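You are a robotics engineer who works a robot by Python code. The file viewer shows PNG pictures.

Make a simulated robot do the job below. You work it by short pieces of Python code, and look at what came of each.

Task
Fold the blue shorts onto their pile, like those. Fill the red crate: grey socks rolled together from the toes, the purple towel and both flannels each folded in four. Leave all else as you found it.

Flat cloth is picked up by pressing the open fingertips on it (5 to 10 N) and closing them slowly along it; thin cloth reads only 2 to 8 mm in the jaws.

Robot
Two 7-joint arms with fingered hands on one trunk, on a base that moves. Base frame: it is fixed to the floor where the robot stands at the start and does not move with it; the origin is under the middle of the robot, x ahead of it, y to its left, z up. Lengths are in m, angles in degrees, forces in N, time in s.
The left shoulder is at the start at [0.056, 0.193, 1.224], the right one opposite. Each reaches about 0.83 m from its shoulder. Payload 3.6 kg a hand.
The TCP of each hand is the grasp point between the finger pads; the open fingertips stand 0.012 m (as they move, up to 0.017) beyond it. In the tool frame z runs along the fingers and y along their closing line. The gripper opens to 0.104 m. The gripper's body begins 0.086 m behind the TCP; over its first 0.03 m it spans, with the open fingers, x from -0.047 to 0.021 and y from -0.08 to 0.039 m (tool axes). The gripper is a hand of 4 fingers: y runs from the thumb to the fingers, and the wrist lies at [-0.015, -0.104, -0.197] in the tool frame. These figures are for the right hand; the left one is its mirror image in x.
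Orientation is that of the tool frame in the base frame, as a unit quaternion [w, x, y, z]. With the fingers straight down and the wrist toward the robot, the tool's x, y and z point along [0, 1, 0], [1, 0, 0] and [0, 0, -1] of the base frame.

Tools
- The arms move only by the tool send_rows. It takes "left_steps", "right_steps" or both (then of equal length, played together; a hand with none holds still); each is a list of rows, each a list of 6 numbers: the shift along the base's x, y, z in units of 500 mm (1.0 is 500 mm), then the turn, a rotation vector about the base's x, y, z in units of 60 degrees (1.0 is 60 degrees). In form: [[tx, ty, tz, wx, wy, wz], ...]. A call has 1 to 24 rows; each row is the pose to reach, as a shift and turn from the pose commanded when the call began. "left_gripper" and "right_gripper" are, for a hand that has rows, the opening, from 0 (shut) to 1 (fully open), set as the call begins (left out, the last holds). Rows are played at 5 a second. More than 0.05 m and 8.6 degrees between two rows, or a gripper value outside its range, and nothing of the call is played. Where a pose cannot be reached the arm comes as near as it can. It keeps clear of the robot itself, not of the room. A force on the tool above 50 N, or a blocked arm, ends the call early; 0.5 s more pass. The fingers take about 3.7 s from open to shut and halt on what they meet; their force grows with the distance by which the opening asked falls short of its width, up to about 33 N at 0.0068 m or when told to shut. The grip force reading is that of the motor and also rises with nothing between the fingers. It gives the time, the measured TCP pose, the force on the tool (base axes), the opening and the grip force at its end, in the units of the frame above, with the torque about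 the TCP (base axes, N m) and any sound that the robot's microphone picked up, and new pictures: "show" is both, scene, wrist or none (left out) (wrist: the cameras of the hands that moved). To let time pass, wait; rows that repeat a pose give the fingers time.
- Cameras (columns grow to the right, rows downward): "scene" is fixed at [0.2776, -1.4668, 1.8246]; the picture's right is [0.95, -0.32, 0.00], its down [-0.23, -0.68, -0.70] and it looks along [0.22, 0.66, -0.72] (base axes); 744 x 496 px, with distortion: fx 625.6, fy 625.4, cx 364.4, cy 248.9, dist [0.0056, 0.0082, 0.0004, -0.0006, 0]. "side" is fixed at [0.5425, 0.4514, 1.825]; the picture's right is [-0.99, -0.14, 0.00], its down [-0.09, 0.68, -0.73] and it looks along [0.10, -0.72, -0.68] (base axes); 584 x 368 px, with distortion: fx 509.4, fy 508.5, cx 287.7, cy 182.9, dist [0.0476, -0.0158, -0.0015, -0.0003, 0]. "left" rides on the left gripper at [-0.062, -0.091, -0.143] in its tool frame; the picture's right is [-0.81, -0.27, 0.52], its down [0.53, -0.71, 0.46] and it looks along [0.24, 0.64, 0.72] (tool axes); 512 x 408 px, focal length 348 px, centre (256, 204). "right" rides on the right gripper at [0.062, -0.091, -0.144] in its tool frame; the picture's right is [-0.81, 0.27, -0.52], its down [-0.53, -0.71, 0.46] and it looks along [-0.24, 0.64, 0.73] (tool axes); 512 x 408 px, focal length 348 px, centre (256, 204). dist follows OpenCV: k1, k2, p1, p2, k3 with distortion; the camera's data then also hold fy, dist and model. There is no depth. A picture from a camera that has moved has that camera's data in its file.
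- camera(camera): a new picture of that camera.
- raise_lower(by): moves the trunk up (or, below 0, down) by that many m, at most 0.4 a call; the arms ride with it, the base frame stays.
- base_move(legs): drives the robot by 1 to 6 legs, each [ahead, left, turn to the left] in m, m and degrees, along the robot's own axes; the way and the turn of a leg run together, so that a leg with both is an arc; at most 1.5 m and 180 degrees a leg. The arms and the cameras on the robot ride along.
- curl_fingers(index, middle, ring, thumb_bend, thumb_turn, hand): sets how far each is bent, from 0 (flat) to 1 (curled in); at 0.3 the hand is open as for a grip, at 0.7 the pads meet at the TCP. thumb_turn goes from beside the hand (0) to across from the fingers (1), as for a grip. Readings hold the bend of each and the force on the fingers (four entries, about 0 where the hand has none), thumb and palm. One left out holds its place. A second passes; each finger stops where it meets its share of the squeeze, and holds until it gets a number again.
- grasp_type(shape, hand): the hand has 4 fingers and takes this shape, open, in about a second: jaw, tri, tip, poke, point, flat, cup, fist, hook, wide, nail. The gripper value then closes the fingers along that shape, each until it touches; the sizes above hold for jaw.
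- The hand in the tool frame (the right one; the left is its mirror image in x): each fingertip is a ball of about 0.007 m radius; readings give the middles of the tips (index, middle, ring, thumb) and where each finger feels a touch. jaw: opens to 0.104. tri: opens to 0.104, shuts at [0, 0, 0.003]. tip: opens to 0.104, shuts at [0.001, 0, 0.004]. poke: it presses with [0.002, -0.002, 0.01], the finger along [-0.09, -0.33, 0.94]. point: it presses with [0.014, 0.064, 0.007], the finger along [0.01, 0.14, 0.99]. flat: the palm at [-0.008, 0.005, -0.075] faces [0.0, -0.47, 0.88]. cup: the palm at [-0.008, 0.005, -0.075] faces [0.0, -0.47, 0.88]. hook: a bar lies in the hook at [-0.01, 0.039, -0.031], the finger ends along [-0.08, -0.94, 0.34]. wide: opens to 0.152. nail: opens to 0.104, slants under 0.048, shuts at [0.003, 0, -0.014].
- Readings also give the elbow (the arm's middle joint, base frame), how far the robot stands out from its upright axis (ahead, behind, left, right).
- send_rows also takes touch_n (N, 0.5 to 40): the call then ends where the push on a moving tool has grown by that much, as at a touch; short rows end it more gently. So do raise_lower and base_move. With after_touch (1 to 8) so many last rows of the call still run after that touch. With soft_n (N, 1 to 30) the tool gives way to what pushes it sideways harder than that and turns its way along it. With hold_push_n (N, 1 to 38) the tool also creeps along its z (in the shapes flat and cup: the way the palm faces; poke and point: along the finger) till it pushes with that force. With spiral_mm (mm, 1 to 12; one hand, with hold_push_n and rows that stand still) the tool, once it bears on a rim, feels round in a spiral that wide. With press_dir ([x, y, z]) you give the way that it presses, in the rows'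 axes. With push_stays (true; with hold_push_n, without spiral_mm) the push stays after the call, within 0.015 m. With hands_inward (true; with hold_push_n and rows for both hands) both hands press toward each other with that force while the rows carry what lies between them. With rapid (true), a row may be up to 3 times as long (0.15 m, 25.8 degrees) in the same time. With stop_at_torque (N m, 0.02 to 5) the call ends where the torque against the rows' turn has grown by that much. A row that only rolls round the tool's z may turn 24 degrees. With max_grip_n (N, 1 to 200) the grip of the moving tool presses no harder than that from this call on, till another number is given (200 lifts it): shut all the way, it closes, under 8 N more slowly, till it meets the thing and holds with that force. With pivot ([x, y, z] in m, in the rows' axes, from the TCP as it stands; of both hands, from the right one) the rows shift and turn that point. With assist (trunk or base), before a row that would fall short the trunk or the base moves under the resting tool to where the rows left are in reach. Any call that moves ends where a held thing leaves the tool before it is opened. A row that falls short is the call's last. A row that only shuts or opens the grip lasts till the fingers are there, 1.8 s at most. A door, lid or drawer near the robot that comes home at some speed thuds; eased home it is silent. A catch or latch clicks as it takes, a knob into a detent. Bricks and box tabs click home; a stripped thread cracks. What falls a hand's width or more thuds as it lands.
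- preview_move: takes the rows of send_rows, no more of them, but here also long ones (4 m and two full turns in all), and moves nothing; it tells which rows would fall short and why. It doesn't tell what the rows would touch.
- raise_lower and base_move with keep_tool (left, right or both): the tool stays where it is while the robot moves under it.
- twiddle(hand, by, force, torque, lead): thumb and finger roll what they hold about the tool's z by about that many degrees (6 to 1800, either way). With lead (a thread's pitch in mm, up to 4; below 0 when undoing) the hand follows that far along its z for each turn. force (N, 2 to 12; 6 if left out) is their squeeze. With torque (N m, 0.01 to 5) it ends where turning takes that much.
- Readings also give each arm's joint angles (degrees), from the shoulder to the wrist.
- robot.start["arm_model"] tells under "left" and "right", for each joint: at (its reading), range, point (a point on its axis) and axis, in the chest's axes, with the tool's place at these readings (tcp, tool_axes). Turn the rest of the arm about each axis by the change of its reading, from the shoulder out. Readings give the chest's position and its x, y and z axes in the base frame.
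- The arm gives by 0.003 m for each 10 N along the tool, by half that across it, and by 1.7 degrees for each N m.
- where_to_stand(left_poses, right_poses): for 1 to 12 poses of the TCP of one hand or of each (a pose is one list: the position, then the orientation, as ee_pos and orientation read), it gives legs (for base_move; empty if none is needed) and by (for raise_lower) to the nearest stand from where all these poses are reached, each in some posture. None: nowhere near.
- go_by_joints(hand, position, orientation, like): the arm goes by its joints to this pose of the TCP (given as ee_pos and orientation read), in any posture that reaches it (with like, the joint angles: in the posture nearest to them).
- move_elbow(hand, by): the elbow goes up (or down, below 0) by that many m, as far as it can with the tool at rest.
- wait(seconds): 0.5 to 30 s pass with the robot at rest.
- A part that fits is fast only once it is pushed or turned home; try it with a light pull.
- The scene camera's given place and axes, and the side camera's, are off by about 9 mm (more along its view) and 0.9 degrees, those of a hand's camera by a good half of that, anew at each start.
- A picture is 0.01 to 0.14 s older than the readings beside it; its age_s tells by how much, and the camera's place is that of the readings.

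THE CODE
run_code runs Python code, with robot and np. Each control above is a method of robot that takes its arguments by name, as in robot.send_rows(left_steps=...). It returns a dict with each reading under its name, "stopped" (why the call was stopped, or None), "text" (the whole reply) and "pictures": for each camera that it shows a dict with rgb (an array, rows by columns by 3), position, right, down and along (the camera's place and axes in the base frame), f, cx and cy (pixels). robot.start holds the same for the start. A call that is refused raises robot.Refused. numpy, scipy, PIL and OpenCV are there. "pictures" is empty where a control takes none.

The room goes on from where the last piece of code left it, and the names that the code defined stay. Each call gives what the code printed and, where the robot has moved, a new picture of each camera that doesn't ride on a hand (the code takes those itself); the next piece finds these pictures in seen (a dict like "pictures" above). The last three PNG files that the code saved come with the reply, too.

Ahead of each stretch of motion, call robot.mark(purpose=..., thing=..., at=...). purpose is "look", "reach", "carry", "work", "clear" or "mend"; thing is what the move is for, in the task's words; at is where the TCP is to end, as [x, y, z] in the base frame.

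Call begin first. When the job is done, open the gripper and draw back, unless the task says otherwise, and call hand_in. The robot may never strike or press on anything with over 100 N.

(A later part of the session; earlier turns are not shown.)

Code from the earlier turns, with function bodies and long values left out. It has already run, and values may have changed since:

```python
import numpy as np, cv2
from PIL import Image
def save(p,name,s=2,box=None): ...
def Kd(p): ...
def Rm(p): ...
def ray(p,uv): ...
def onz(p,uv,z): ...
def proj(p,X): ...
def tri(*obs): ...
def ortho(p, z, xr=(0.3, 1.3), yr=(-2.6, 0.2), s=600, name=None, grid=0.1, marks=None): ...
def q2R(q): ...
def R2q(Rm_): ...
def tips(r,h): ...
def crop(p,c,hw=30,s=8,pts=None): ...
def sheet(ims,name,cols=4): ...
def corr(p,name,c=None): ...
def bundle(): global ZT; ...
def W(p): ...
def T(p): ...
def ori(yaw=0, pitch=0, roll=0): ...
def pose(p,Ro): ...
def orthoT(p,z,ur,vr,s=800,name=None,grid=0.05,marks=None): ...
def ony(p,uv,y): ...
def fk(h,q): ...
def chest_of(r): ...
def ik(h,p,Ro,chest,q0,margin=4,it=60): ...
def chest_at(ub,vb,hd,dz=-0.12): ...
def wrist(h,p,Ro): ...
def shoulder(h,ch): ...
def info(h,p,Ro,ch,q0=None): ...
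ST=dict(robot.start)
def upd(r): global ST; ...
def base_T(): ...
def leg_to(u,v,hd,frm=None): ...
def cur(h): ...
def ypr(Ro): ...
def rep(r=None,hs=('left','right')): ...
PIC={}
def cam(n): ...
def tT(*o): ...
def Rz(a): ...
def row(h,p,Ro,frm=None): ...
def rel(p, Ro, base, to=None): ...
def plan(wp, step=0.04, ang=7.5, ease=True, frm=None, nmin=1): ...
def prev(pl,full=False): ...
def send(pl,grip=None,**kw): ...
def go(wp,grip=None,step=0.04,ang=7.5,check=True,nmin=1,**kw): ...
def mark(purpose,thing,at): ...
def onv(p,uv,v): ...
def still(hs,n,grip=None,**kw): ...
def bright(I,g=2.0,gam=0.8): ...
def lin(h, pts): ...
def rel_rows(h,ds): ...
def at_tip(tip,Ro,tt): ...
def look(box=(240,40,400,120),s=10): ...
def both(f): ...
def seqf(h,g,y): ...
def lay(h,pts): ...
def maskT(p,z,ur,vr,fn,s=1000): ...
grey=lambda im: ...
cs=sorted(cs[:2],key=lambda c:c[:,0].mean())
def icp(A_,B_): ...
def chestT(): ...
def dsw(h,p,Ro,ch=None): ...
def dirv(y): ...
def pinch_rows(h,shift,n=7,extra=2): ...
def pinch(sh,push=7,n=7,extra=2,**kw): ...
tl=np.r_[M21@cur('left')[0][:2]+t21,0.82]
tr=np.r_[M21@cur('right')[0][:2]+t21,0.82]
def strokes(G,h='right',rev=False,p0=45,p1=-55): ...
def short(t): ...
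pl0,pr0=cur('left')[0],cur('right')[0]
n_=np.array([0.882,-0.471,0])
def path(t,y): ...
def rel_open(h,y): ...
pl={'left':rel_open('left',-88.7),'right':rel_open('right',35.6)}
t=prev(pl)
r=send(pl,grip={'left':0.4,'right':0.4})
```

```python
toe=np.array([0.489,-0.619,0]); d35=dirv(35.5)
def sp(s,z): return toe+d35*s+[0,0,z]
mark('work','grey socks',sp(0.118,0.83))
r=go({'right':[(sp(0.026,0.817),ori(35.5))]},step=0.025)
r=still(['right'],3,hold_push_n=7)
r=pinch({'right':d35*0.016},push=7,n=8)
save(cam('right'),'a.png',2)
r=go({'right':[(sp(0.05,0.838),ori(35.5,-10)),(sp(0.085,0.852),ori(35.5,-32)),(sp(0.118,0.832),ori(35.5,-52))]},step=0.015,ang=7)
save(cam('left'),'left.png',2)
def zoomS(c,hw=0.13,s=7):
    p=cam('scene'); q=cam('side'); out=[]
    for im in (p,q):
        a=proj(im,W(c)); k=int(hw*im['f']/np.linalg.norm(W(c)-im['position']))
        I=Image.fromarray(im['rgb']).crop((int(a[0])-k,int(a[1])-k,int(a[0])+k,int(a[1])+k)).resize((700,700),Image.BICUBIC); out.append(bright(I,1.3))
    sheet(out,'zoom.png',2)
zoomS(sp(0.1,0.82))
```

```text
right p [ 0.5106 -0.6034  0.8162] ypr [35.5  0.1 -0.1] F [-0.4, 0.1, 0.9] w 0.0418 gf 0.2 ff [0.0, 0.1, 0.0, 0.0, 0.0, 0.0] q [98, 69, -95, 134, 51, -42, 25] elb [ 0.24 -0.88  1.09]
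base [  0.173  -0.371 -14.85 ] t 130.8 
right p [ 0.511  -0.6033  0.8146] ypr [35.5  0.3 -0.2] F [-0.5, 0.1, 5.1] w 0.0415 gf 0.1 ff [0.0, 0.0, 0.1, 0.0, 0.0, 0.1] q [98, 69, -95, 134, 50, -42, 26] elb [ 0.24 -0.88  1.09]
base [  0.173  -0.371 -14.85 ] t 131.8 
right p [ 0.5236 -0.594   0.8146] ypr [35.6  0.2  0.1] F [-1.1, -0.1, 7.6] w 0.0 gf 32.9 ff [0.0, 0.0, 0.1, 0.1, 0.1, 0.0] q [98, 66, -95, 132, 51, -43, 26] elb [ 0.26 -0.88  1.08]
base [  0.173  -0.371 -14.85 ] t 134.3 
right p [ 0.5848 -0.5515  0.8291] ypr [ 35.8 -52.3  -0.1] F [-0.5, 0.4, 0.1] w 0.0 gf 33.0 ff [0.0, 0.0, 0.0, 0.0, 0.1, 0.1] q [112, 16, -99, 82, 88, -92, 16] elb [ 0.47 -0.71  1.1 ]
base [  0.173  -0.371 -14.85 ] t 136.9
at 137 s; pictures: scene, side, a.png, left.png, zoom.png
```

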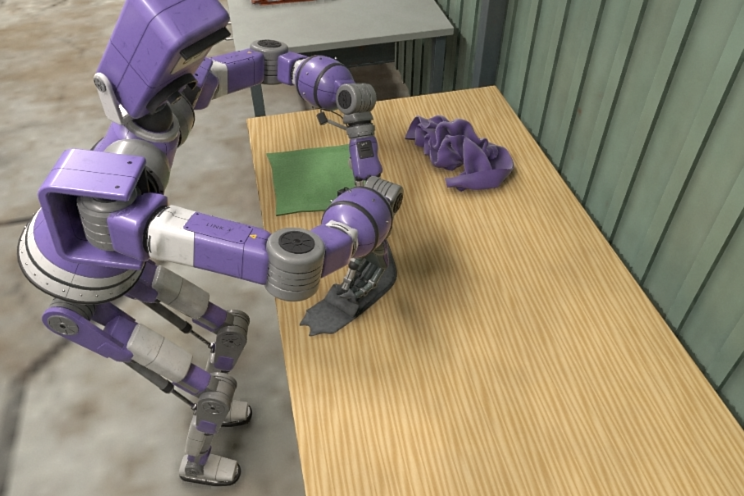

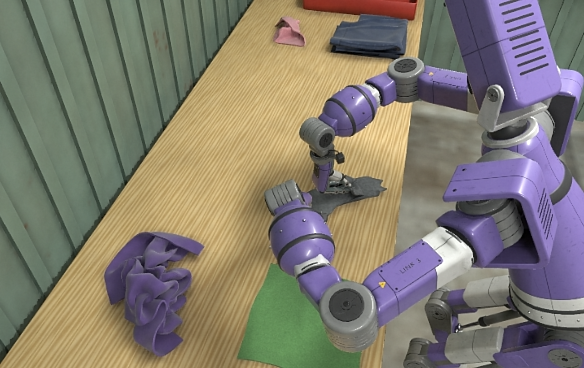

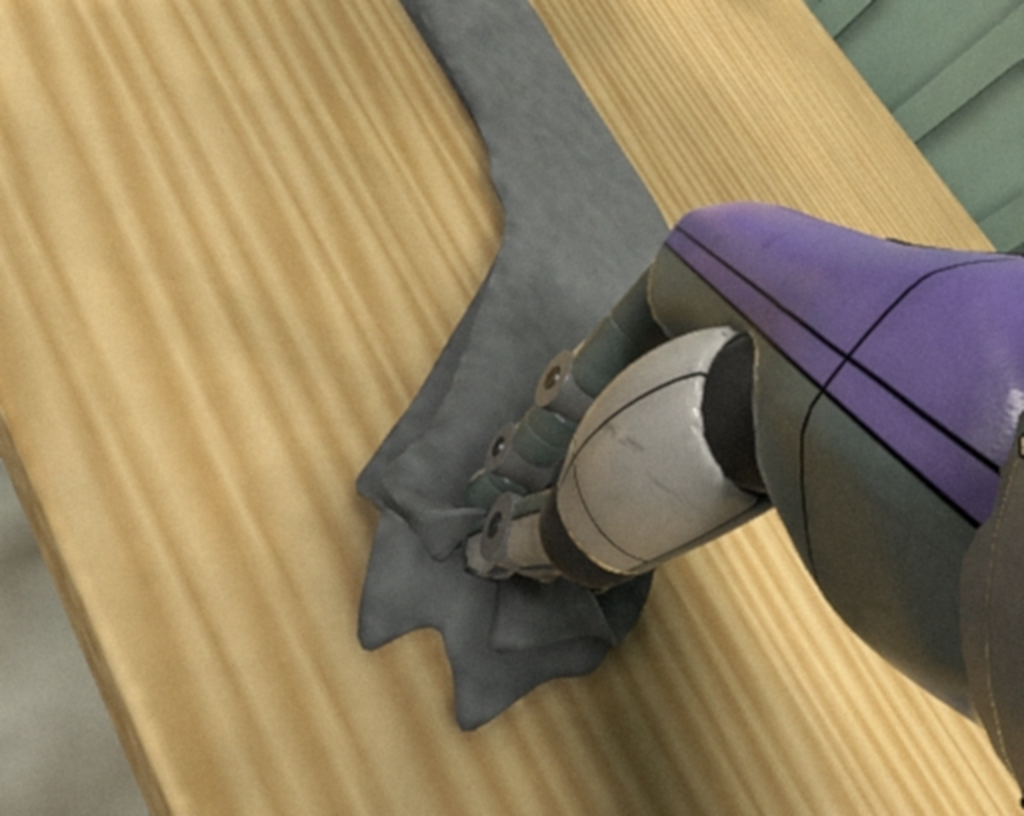

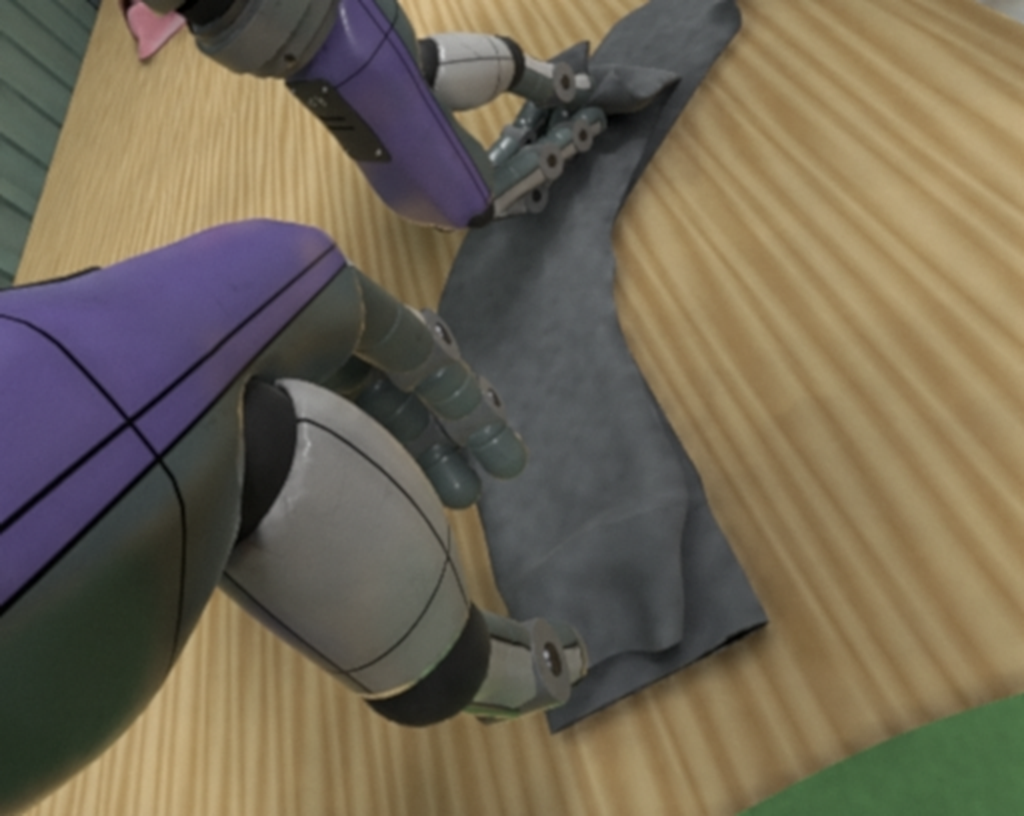

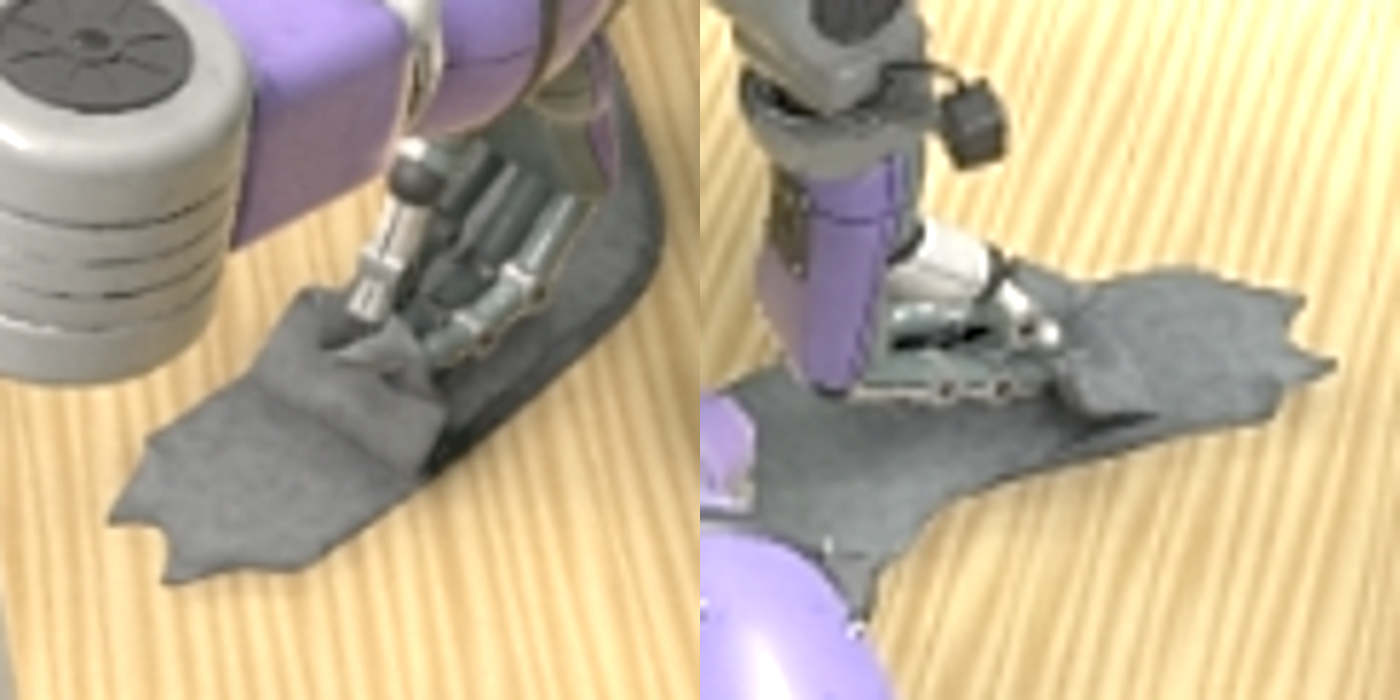

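```python
def release_back(h,y,gv=0.3,after=None,step=0.035):
    # hand pitched back: open while rising, slide out along the fingers, then flow on to 'after'
    p,Ro=cur(h); d=dirv(y)
    p1=[(p+d*a+[0,0,z],Ro) for a,z in ((0,0.002),(0.001,0.005),(0.003,0.008),(0.008,0.011),(0.018,0.016),(0.03,0.028))]
    if after: p1=p1+plan({h:after},step,8,frm={h:p1[-1]})[h]
    t=prev({h:p1}); assert 'every row' in t,t
    r=send({h:p1},grip={h:gv}); rep(r,[h]); return r
mark('reach','grey socks',sp(0.03,0.816))
r=release_back('right',35.5,0.36,after=[(sp(0.10,0.885),ori(35.5,-28)),(sp(0.032,0.85),ori(35.5,0))])
save(cam('right'),'right.png',2); save(cam('left'),'left.png',2)
orthoT(PIC['right'],0.805,(0.45,0.68),(-0.68,-0.45),3000,'o1.png',marks=T(tips(ST,'right')))
```

```text
right p [ 0.5156 -0.6002  0.8505] ypr [35.6  0.2  0.1] F [-0.5, 0.3, 0.3] w 0.0381 gf 0.1 ff [0.1, 0.0, 0.0, 0.1, 0.0, 0.0] q [100, 70, -91, 136, 58, -47, 23] elb [ 0.24 -0.88  1.1 ]
base [  0.173  -0.371 -14.85 ] t 140.7
at 141 s; pictures: scene, side, right.png, left.png, o1.png
```

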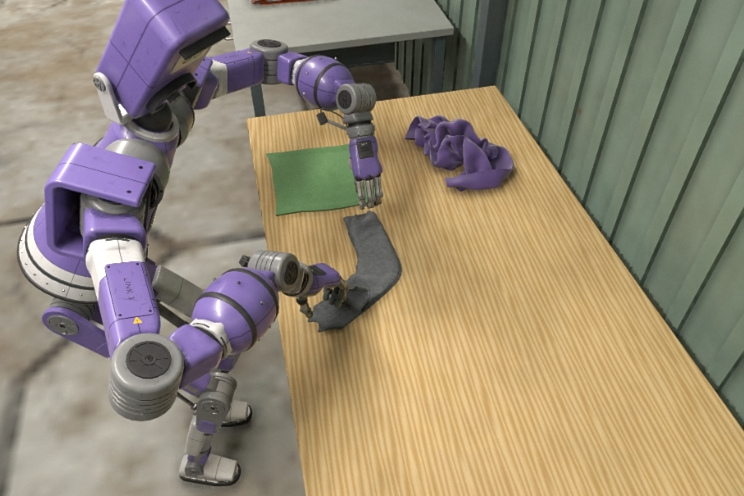

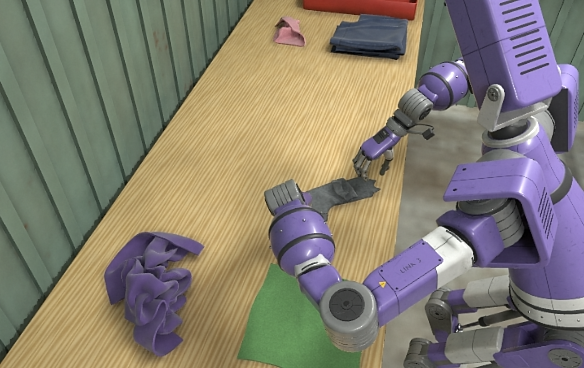

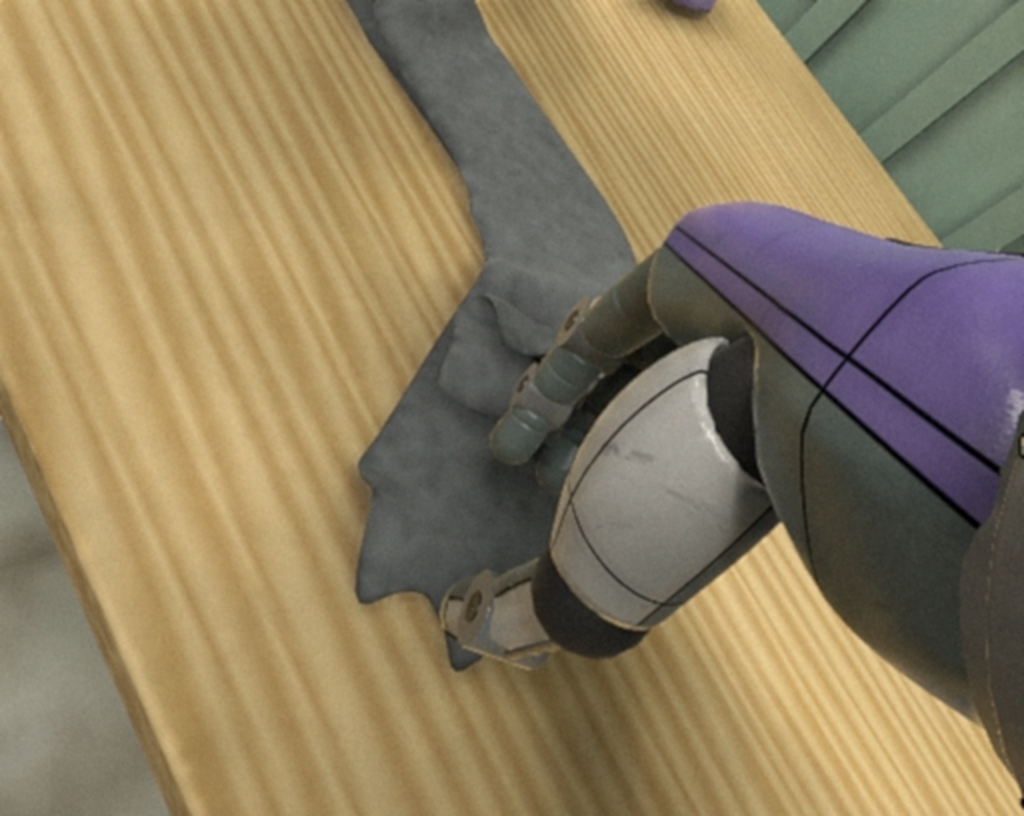

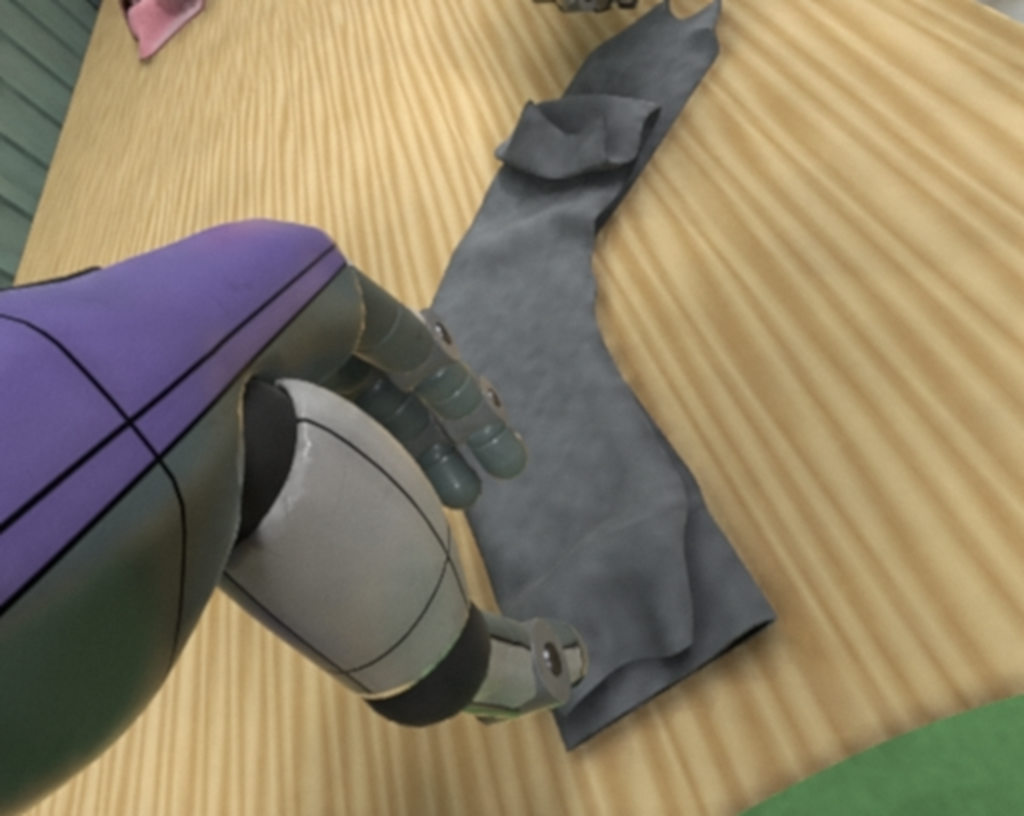

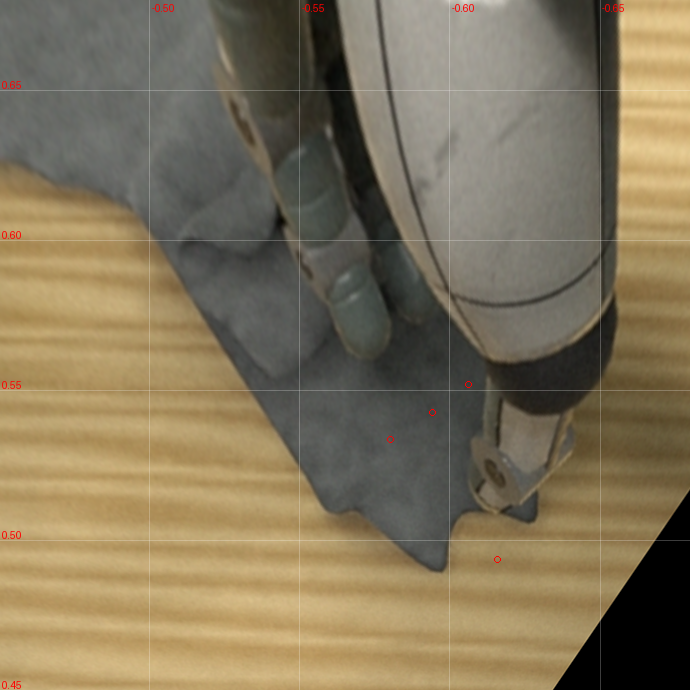

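```python
toe=np.array([0.508,-0.605,0])
mark('work','grey socks',sp(0.135,0.845))
r=go({'right':[(sp(0.025,0.817),ori(35.5))]},grip={'right':0.28},step=0.015)
r=still(['right'],3,hold_push_n=7)
r=pinch({'right':d35*0.012},push=7,n=6,extra=3)
save(cam('right'),'a.png',2)
r=go({'right':[(sp(0.045,0.84),ori(35.5,-8)),(sp(0.085,0.862),ori(35.5,-26)),(sp(0.132,0.845),ori(35.5,-42))]},step=0.015,ang=7)
save(cam('left'),'left.png',2)
zoomS(sp(0.1,0.82))
```

```text
right p [ 0.5292 -0.5902  0.8168] ypr [35.6  0.2  0.1] F [-0.7, 0.1, -0.1] w 0.0278 gf 0.1 ff [0.1, 0.1, 0.0, 0.0, 0.0, 0.0] q [98, 65, -94, 131, 51, -44, 26] elb [ 0.27 -0.88  1.08]
base [  0.173  -0.371 -14.85 ] t 142.0 
right p [ 0.5293 -0.5897  0.8126] ypr [35.2  0.2 -0.1] F [0.2, 0.0, 8.8] w 0.0298 gf 0.0 ff [0.0, 0.0, 0.0, 0.0, 0.0, 0.0] q [97, 64, -94, 131, 50, -44, 28] elb [ 0.27 -0.87  1.08]
base [  0.173  -0.371 -14.85 ] t 143.1 
right p [ 0.5387 -0.5832  0.8133] ypr [35.1 -0.2 -0.1] F [-1.4, -0.1, 6.3] w 0.0 gf 33.0 ff [0.0, 0.0, 0.0, 0.1, 0.0, 0.0] q [97, 62, -93, 130, 50, -46, 28] elb [ 0.28 -0.87  1.08]
base [  0.173  -0.371 -14.85 ] t 145.3 
right p [ 0.6147 -0.5279  0.8423] ypr [ 35.6 -42.    0.3] F [-0.5, 0.2, 0.6] w 0.0 gf 32.8 ff [0.0, 0.0, 0.0, 0.1, 0.0, 0.0] q [113, 17, -96, 84, 86, -86, 17] elb [ 0.47 -0.72  1.1 ]
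base [  0.173  -0.371 -14.85 ] t 148.2
at 149 s; pictures: scene, side, a.png, left.png, zoom.png
```

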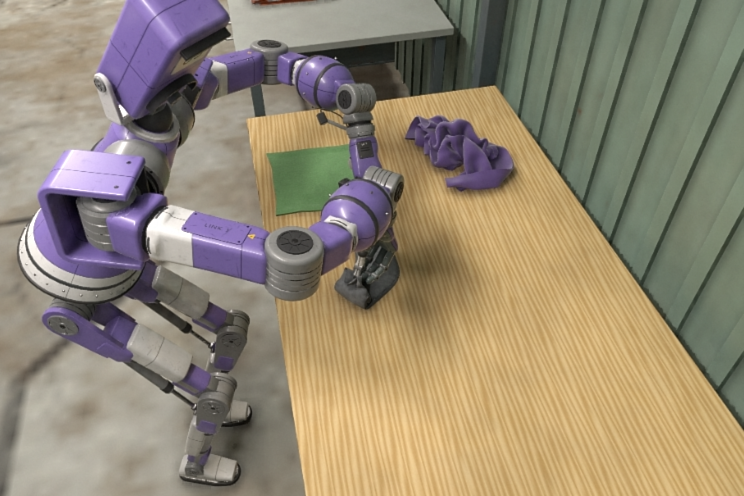

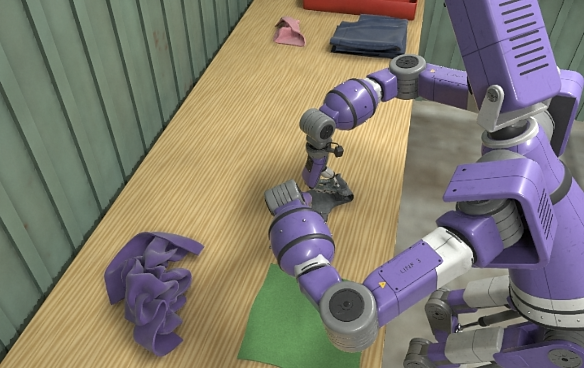

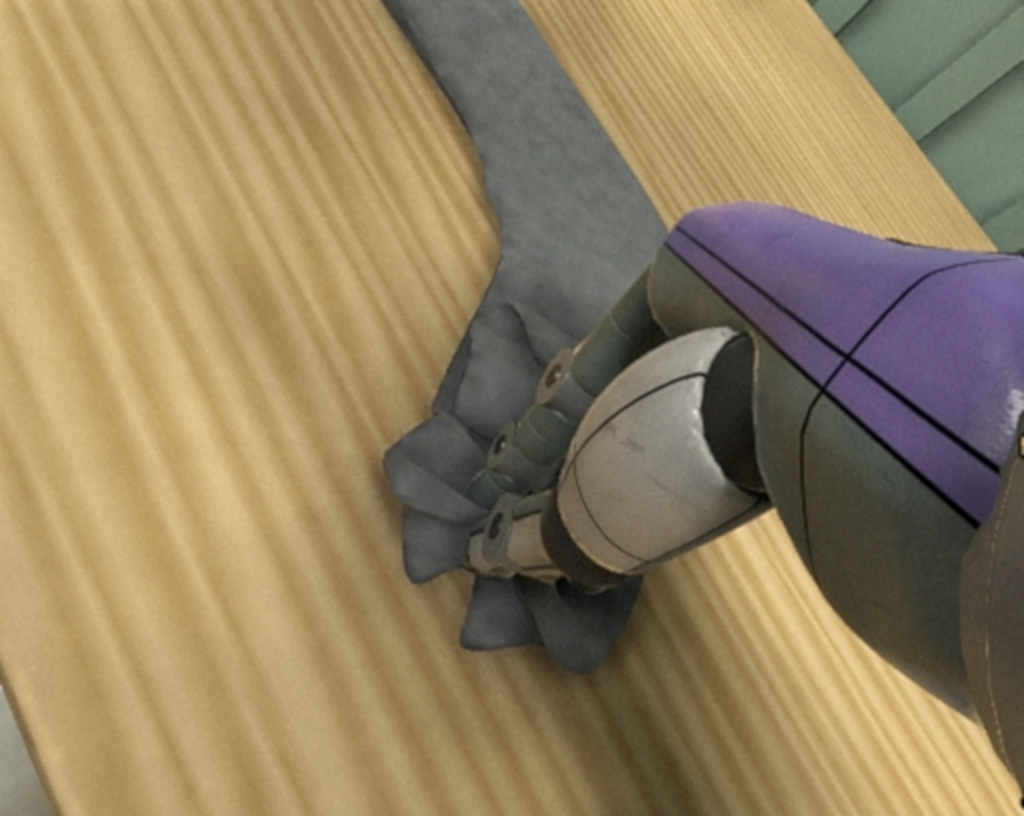

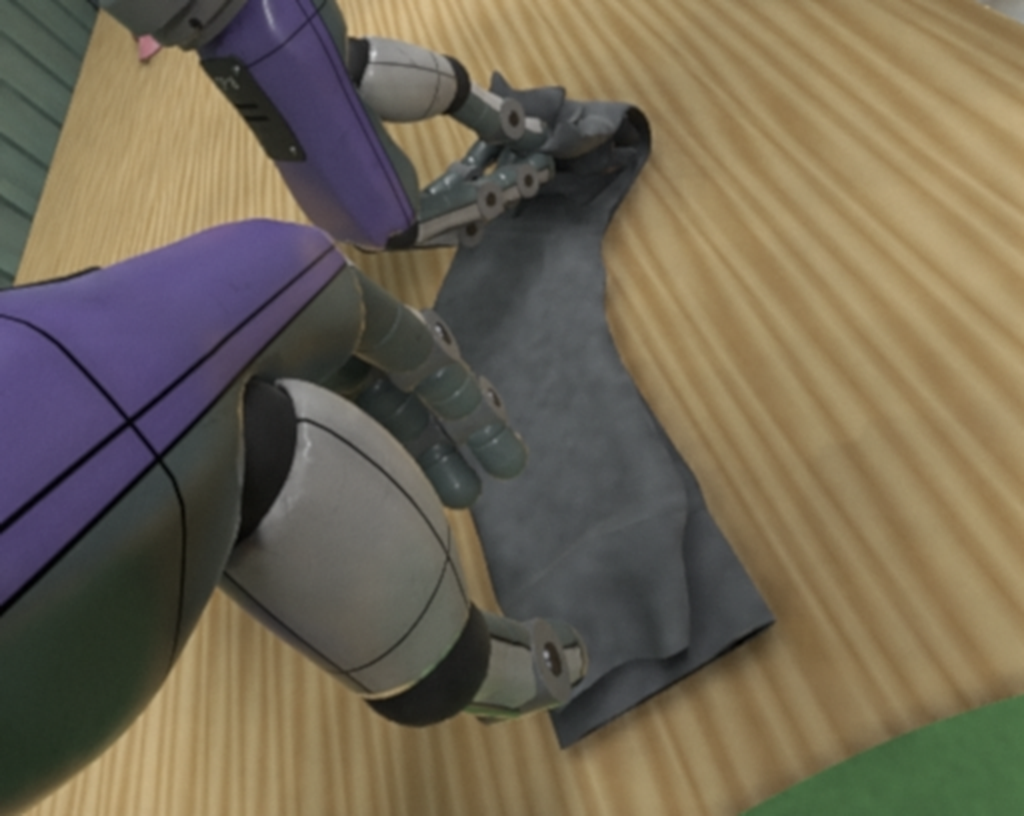

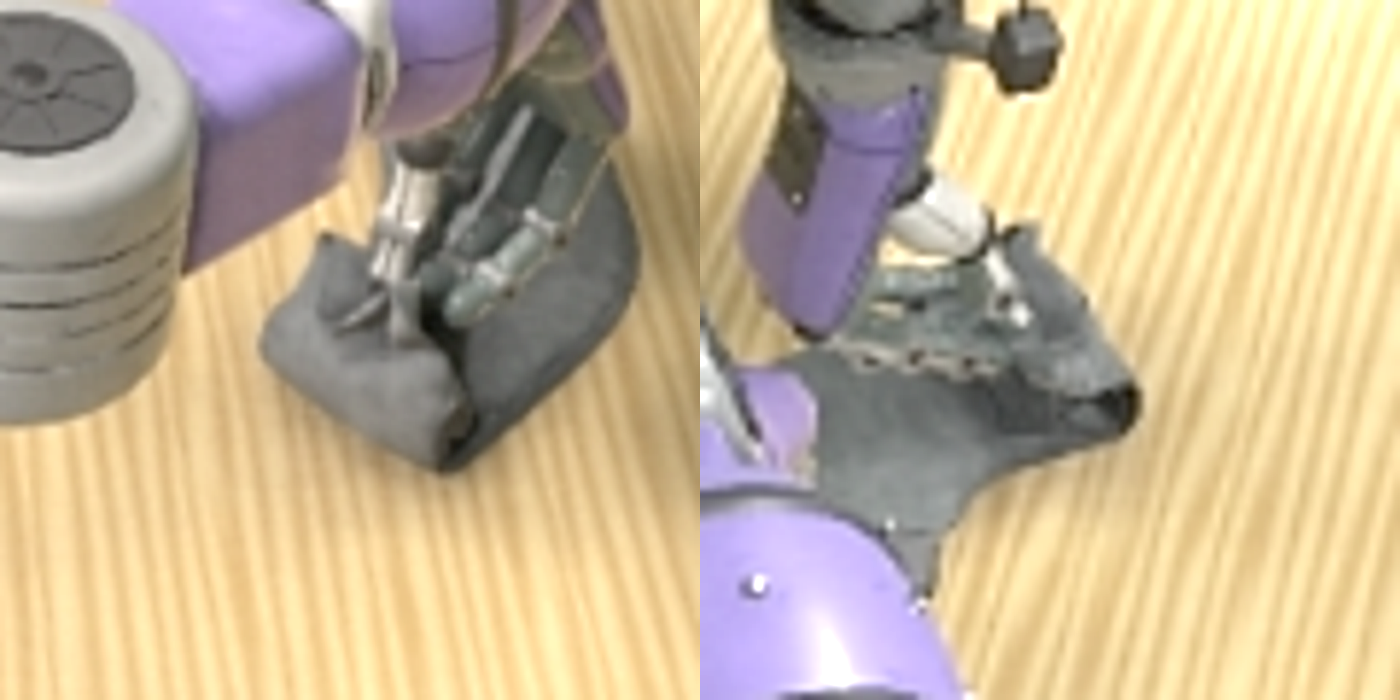

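```python
mark('work','grey socks',sp(0.11,0.87))
Ro=ori(35.5,-42)
p1=[(sp(0.138,0.838),Ro),(sp(0.142,0.833),Ro)]
r=send({'right':p1})
p1=[(sp(s,z),Ro) for s,z in ((0.143,0.836),(0.145,0.841),(0.15,0.848),(0.158,0.857),(0.166,0.872))]
p1+=plan({'right':[(sp(0.15,0.895),ori(35.5,-22)),(sp(0.112,0.875),ori(35.5,5))]},0.02,6,frm={'right':p1[-1]})['right']
t=prev({'right':p1}); assert 'every row' in t,t
r=send({'right':p1},grip={'right':0.8}); rep(r,['right'])
save(cam('right'),'right.png',2); save(cam('left'),'left.png',2); zoomS(sp(0.1,0.82))
```

```text
right p [ 0.5988 -0.54    0.8751] ypr [35.3  5.1 -0.1] F [-0.8, 0.6, 0.3] w 0.0829 gf 0.1 ff [0.0, 0.0, 0.1, 0.0, 0.1, 0.1] q [102, 52, -86, 126, 55, -50, 30] elb [ 0.33 -0.85  1.08]
base [  0.173  -0.371 -14.85 ] t 153.0
at 153 s; pictures: scene, side, right.png, left.png, zoom.png
```

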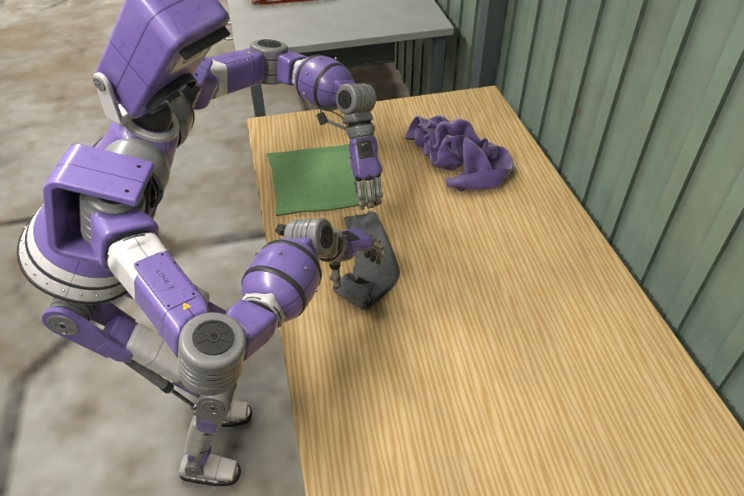

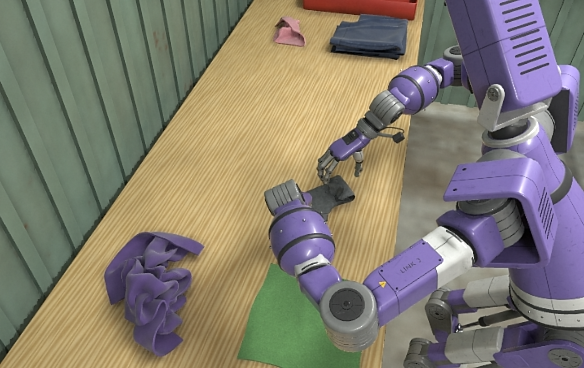

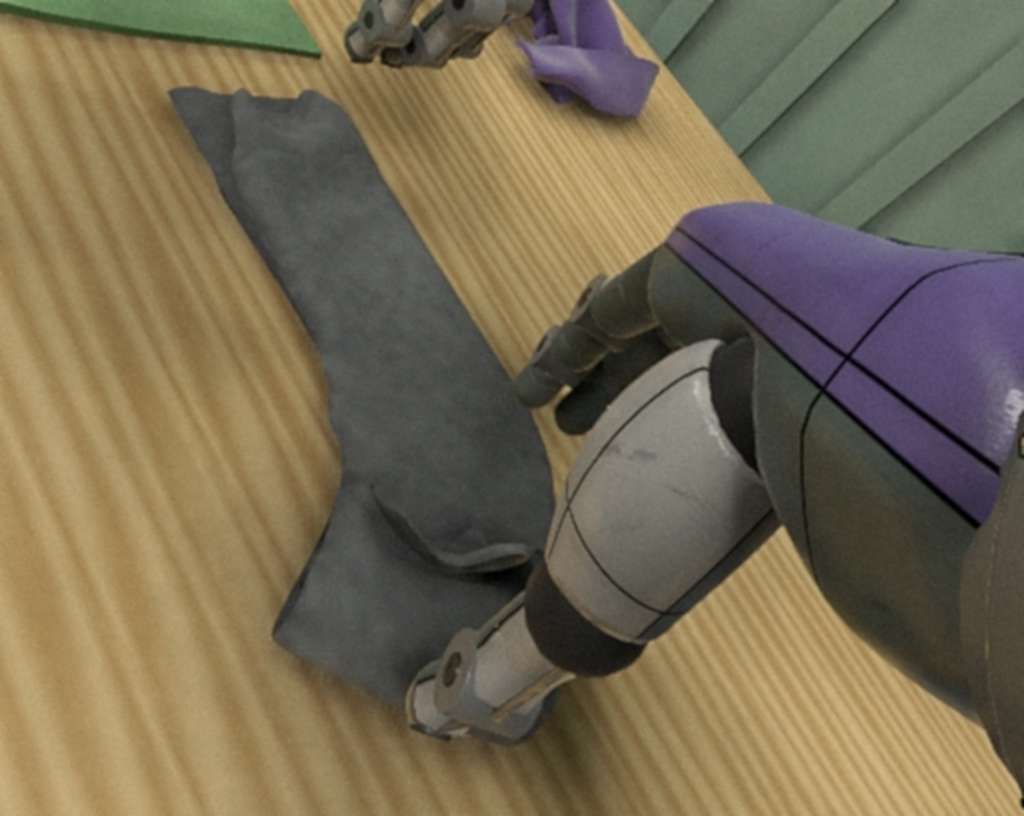

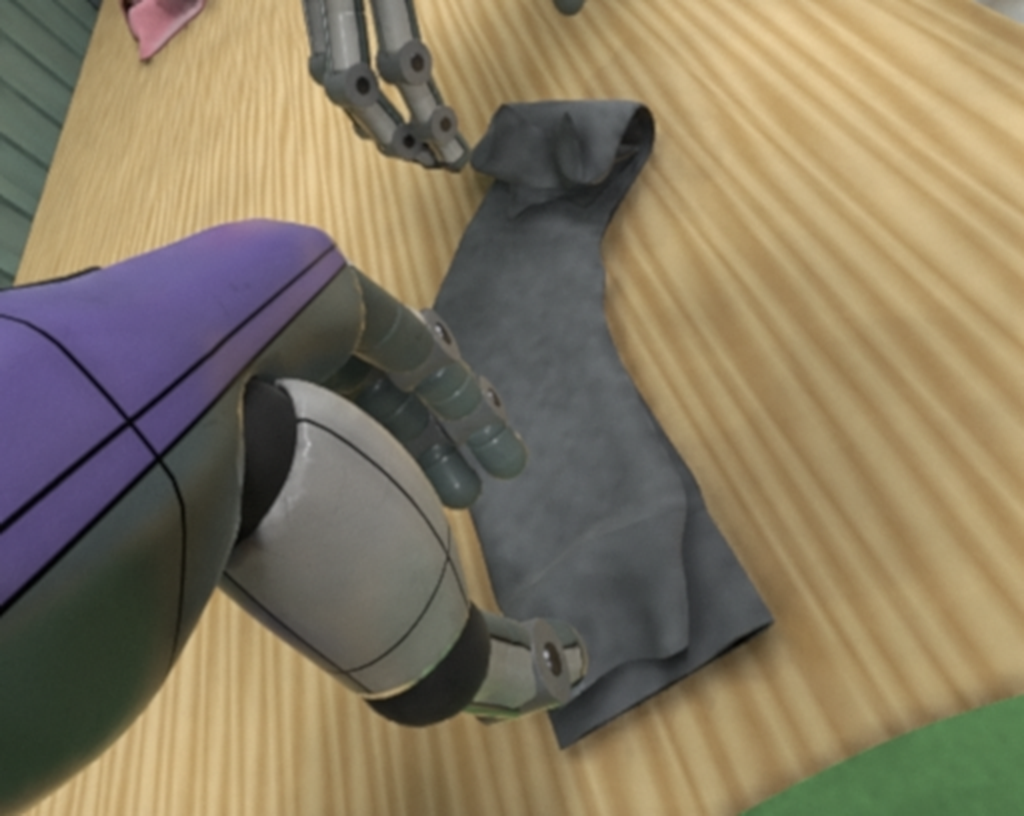

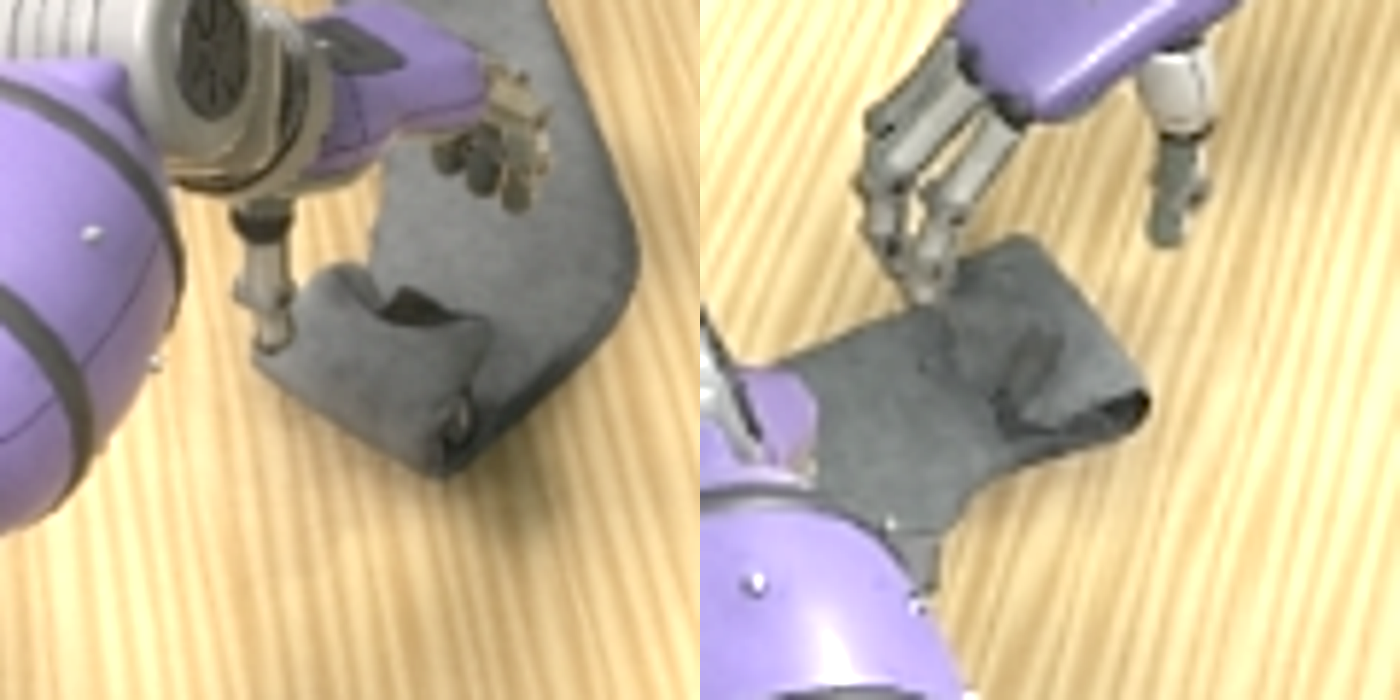

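```python
def both_o(z,ur,vr,s=3000,names=('left','right'),g=1.5,marks=None,name='o1.png'):
    sheet([bright(orthoT(PIC[n],z,ur,vr,s,grid=0.02,marks=marks),g) for n in names],name,len(names))
both_o(0.82,(0.52,0.74),(-0.64,-0.42),3000,('left','right','scene'),marks=[sp(s,0) for s in (0.06,0.08,0.1,0.12,0.14,0.16)])
Lc,Rc=PIC['left'],PIC['right']
print(tT((Lc,(284.5,56)),(Rc,(187,243))))
```

```text
(array([ 0.5861, -0.512 ,  0.853 ]), [[3.6, 0.0], [5.5, -1.0]])
at 153 s; pictures: o1.png
```

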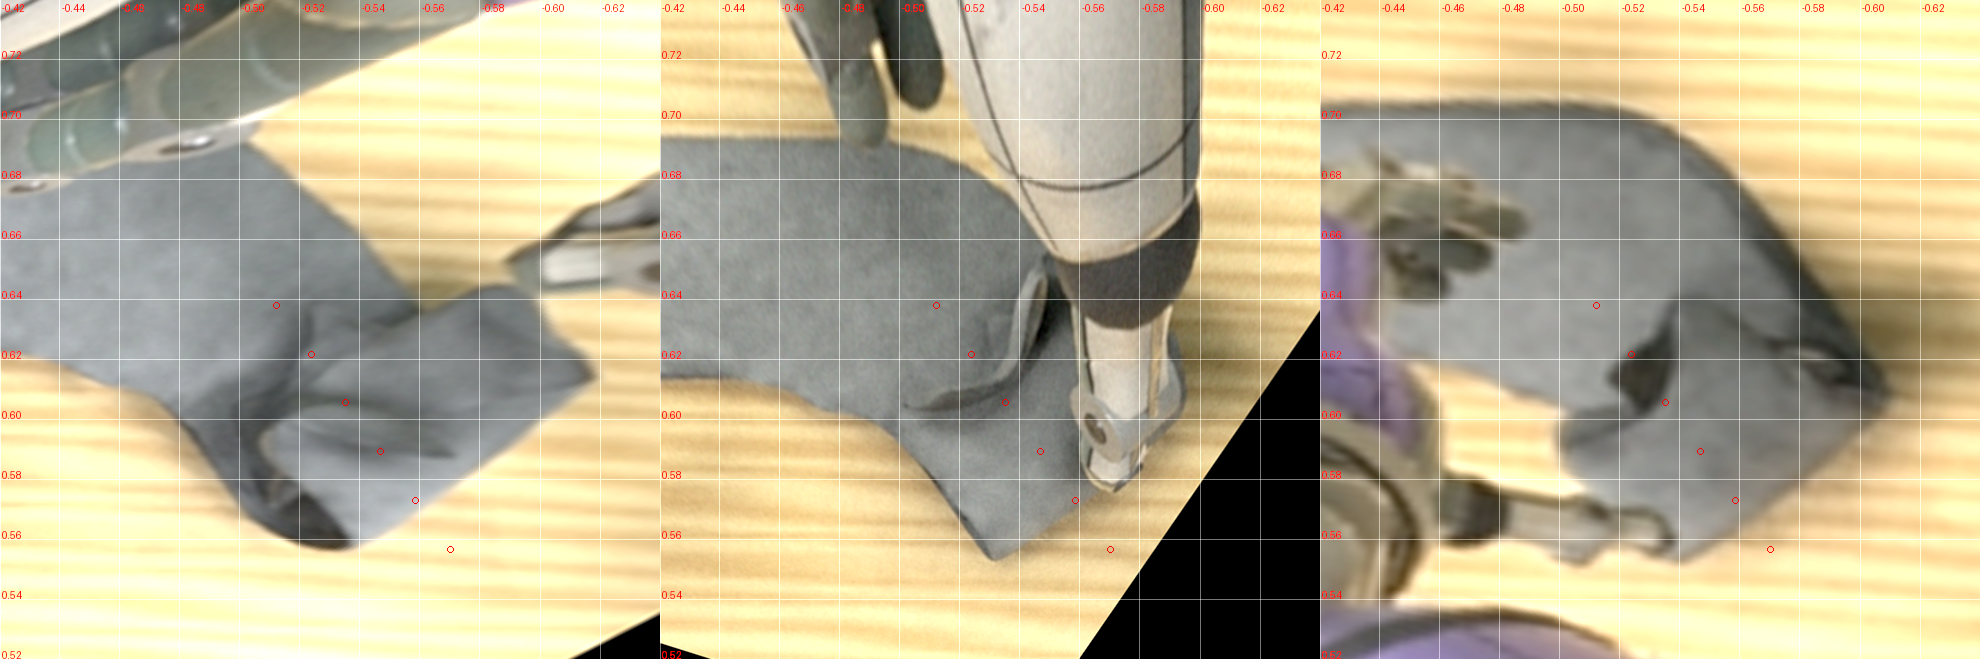

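```python
mark('work','grey socks',sp(0.10,0.80))
r=upd(robot.grasp_type(shape='flat',hand='right')); rep(r,['right']); print(ST['right_fingertips'],ST['right_bend'])
nrm=np.array([0,-0.47,0.88]);nrm/=np.linalg.norm(nrm); lon=np.array([0,nrm[2],-nrm[1]])
print([(round(t[0],3),round(np.dot(t,lon),3),round(np.dot(t,nrm),3)) for t in ST['right_fingertips']],np.dot([-0.008,0.005,-0.075],nrm))
save(cam('right'),'right.png',2); save(cam('left'),'left.png',2); zoomS(sp(0.06,0.93),0.2)
```

```text
right p [ 0.5994 -0.5401  0.8754] ypr [35.2  4.8 -0.1] F [-0.8, 0.3, 0.5] w 0.096 gf 0.0 ff [0.0, 0.0, 0.0, 0.0, 0.0, 0.0] q [102, 52, -86, 125, 56, -50, 30] elb [ 0.33 -0.85  1.08]
base [  0.173  -0.371 -14.85 ] t 153.9 
[[0.0107, 0.093, -0.0207], [-0.0112, 0.1018, -0.0145], [-0.0316, 0.0917, -0.0184], [0.0461, 0.0529, -0.047]] [0.04, 0.04, 0.05, 0.34, 0.19]
[(0.011, np.float64(0.072), np.float64(-0.062)), (-0.011, np.float64(0.083), np.float64(-0.061)), (-0.032, np.float64(0.072), np.float64(-0.059)), (0.046, np.float64(0.025), np.float64(-0.066))] -0.06851119092106549
at 154 s; pictures: scene, side, right.png, left.png, zoom.png
```

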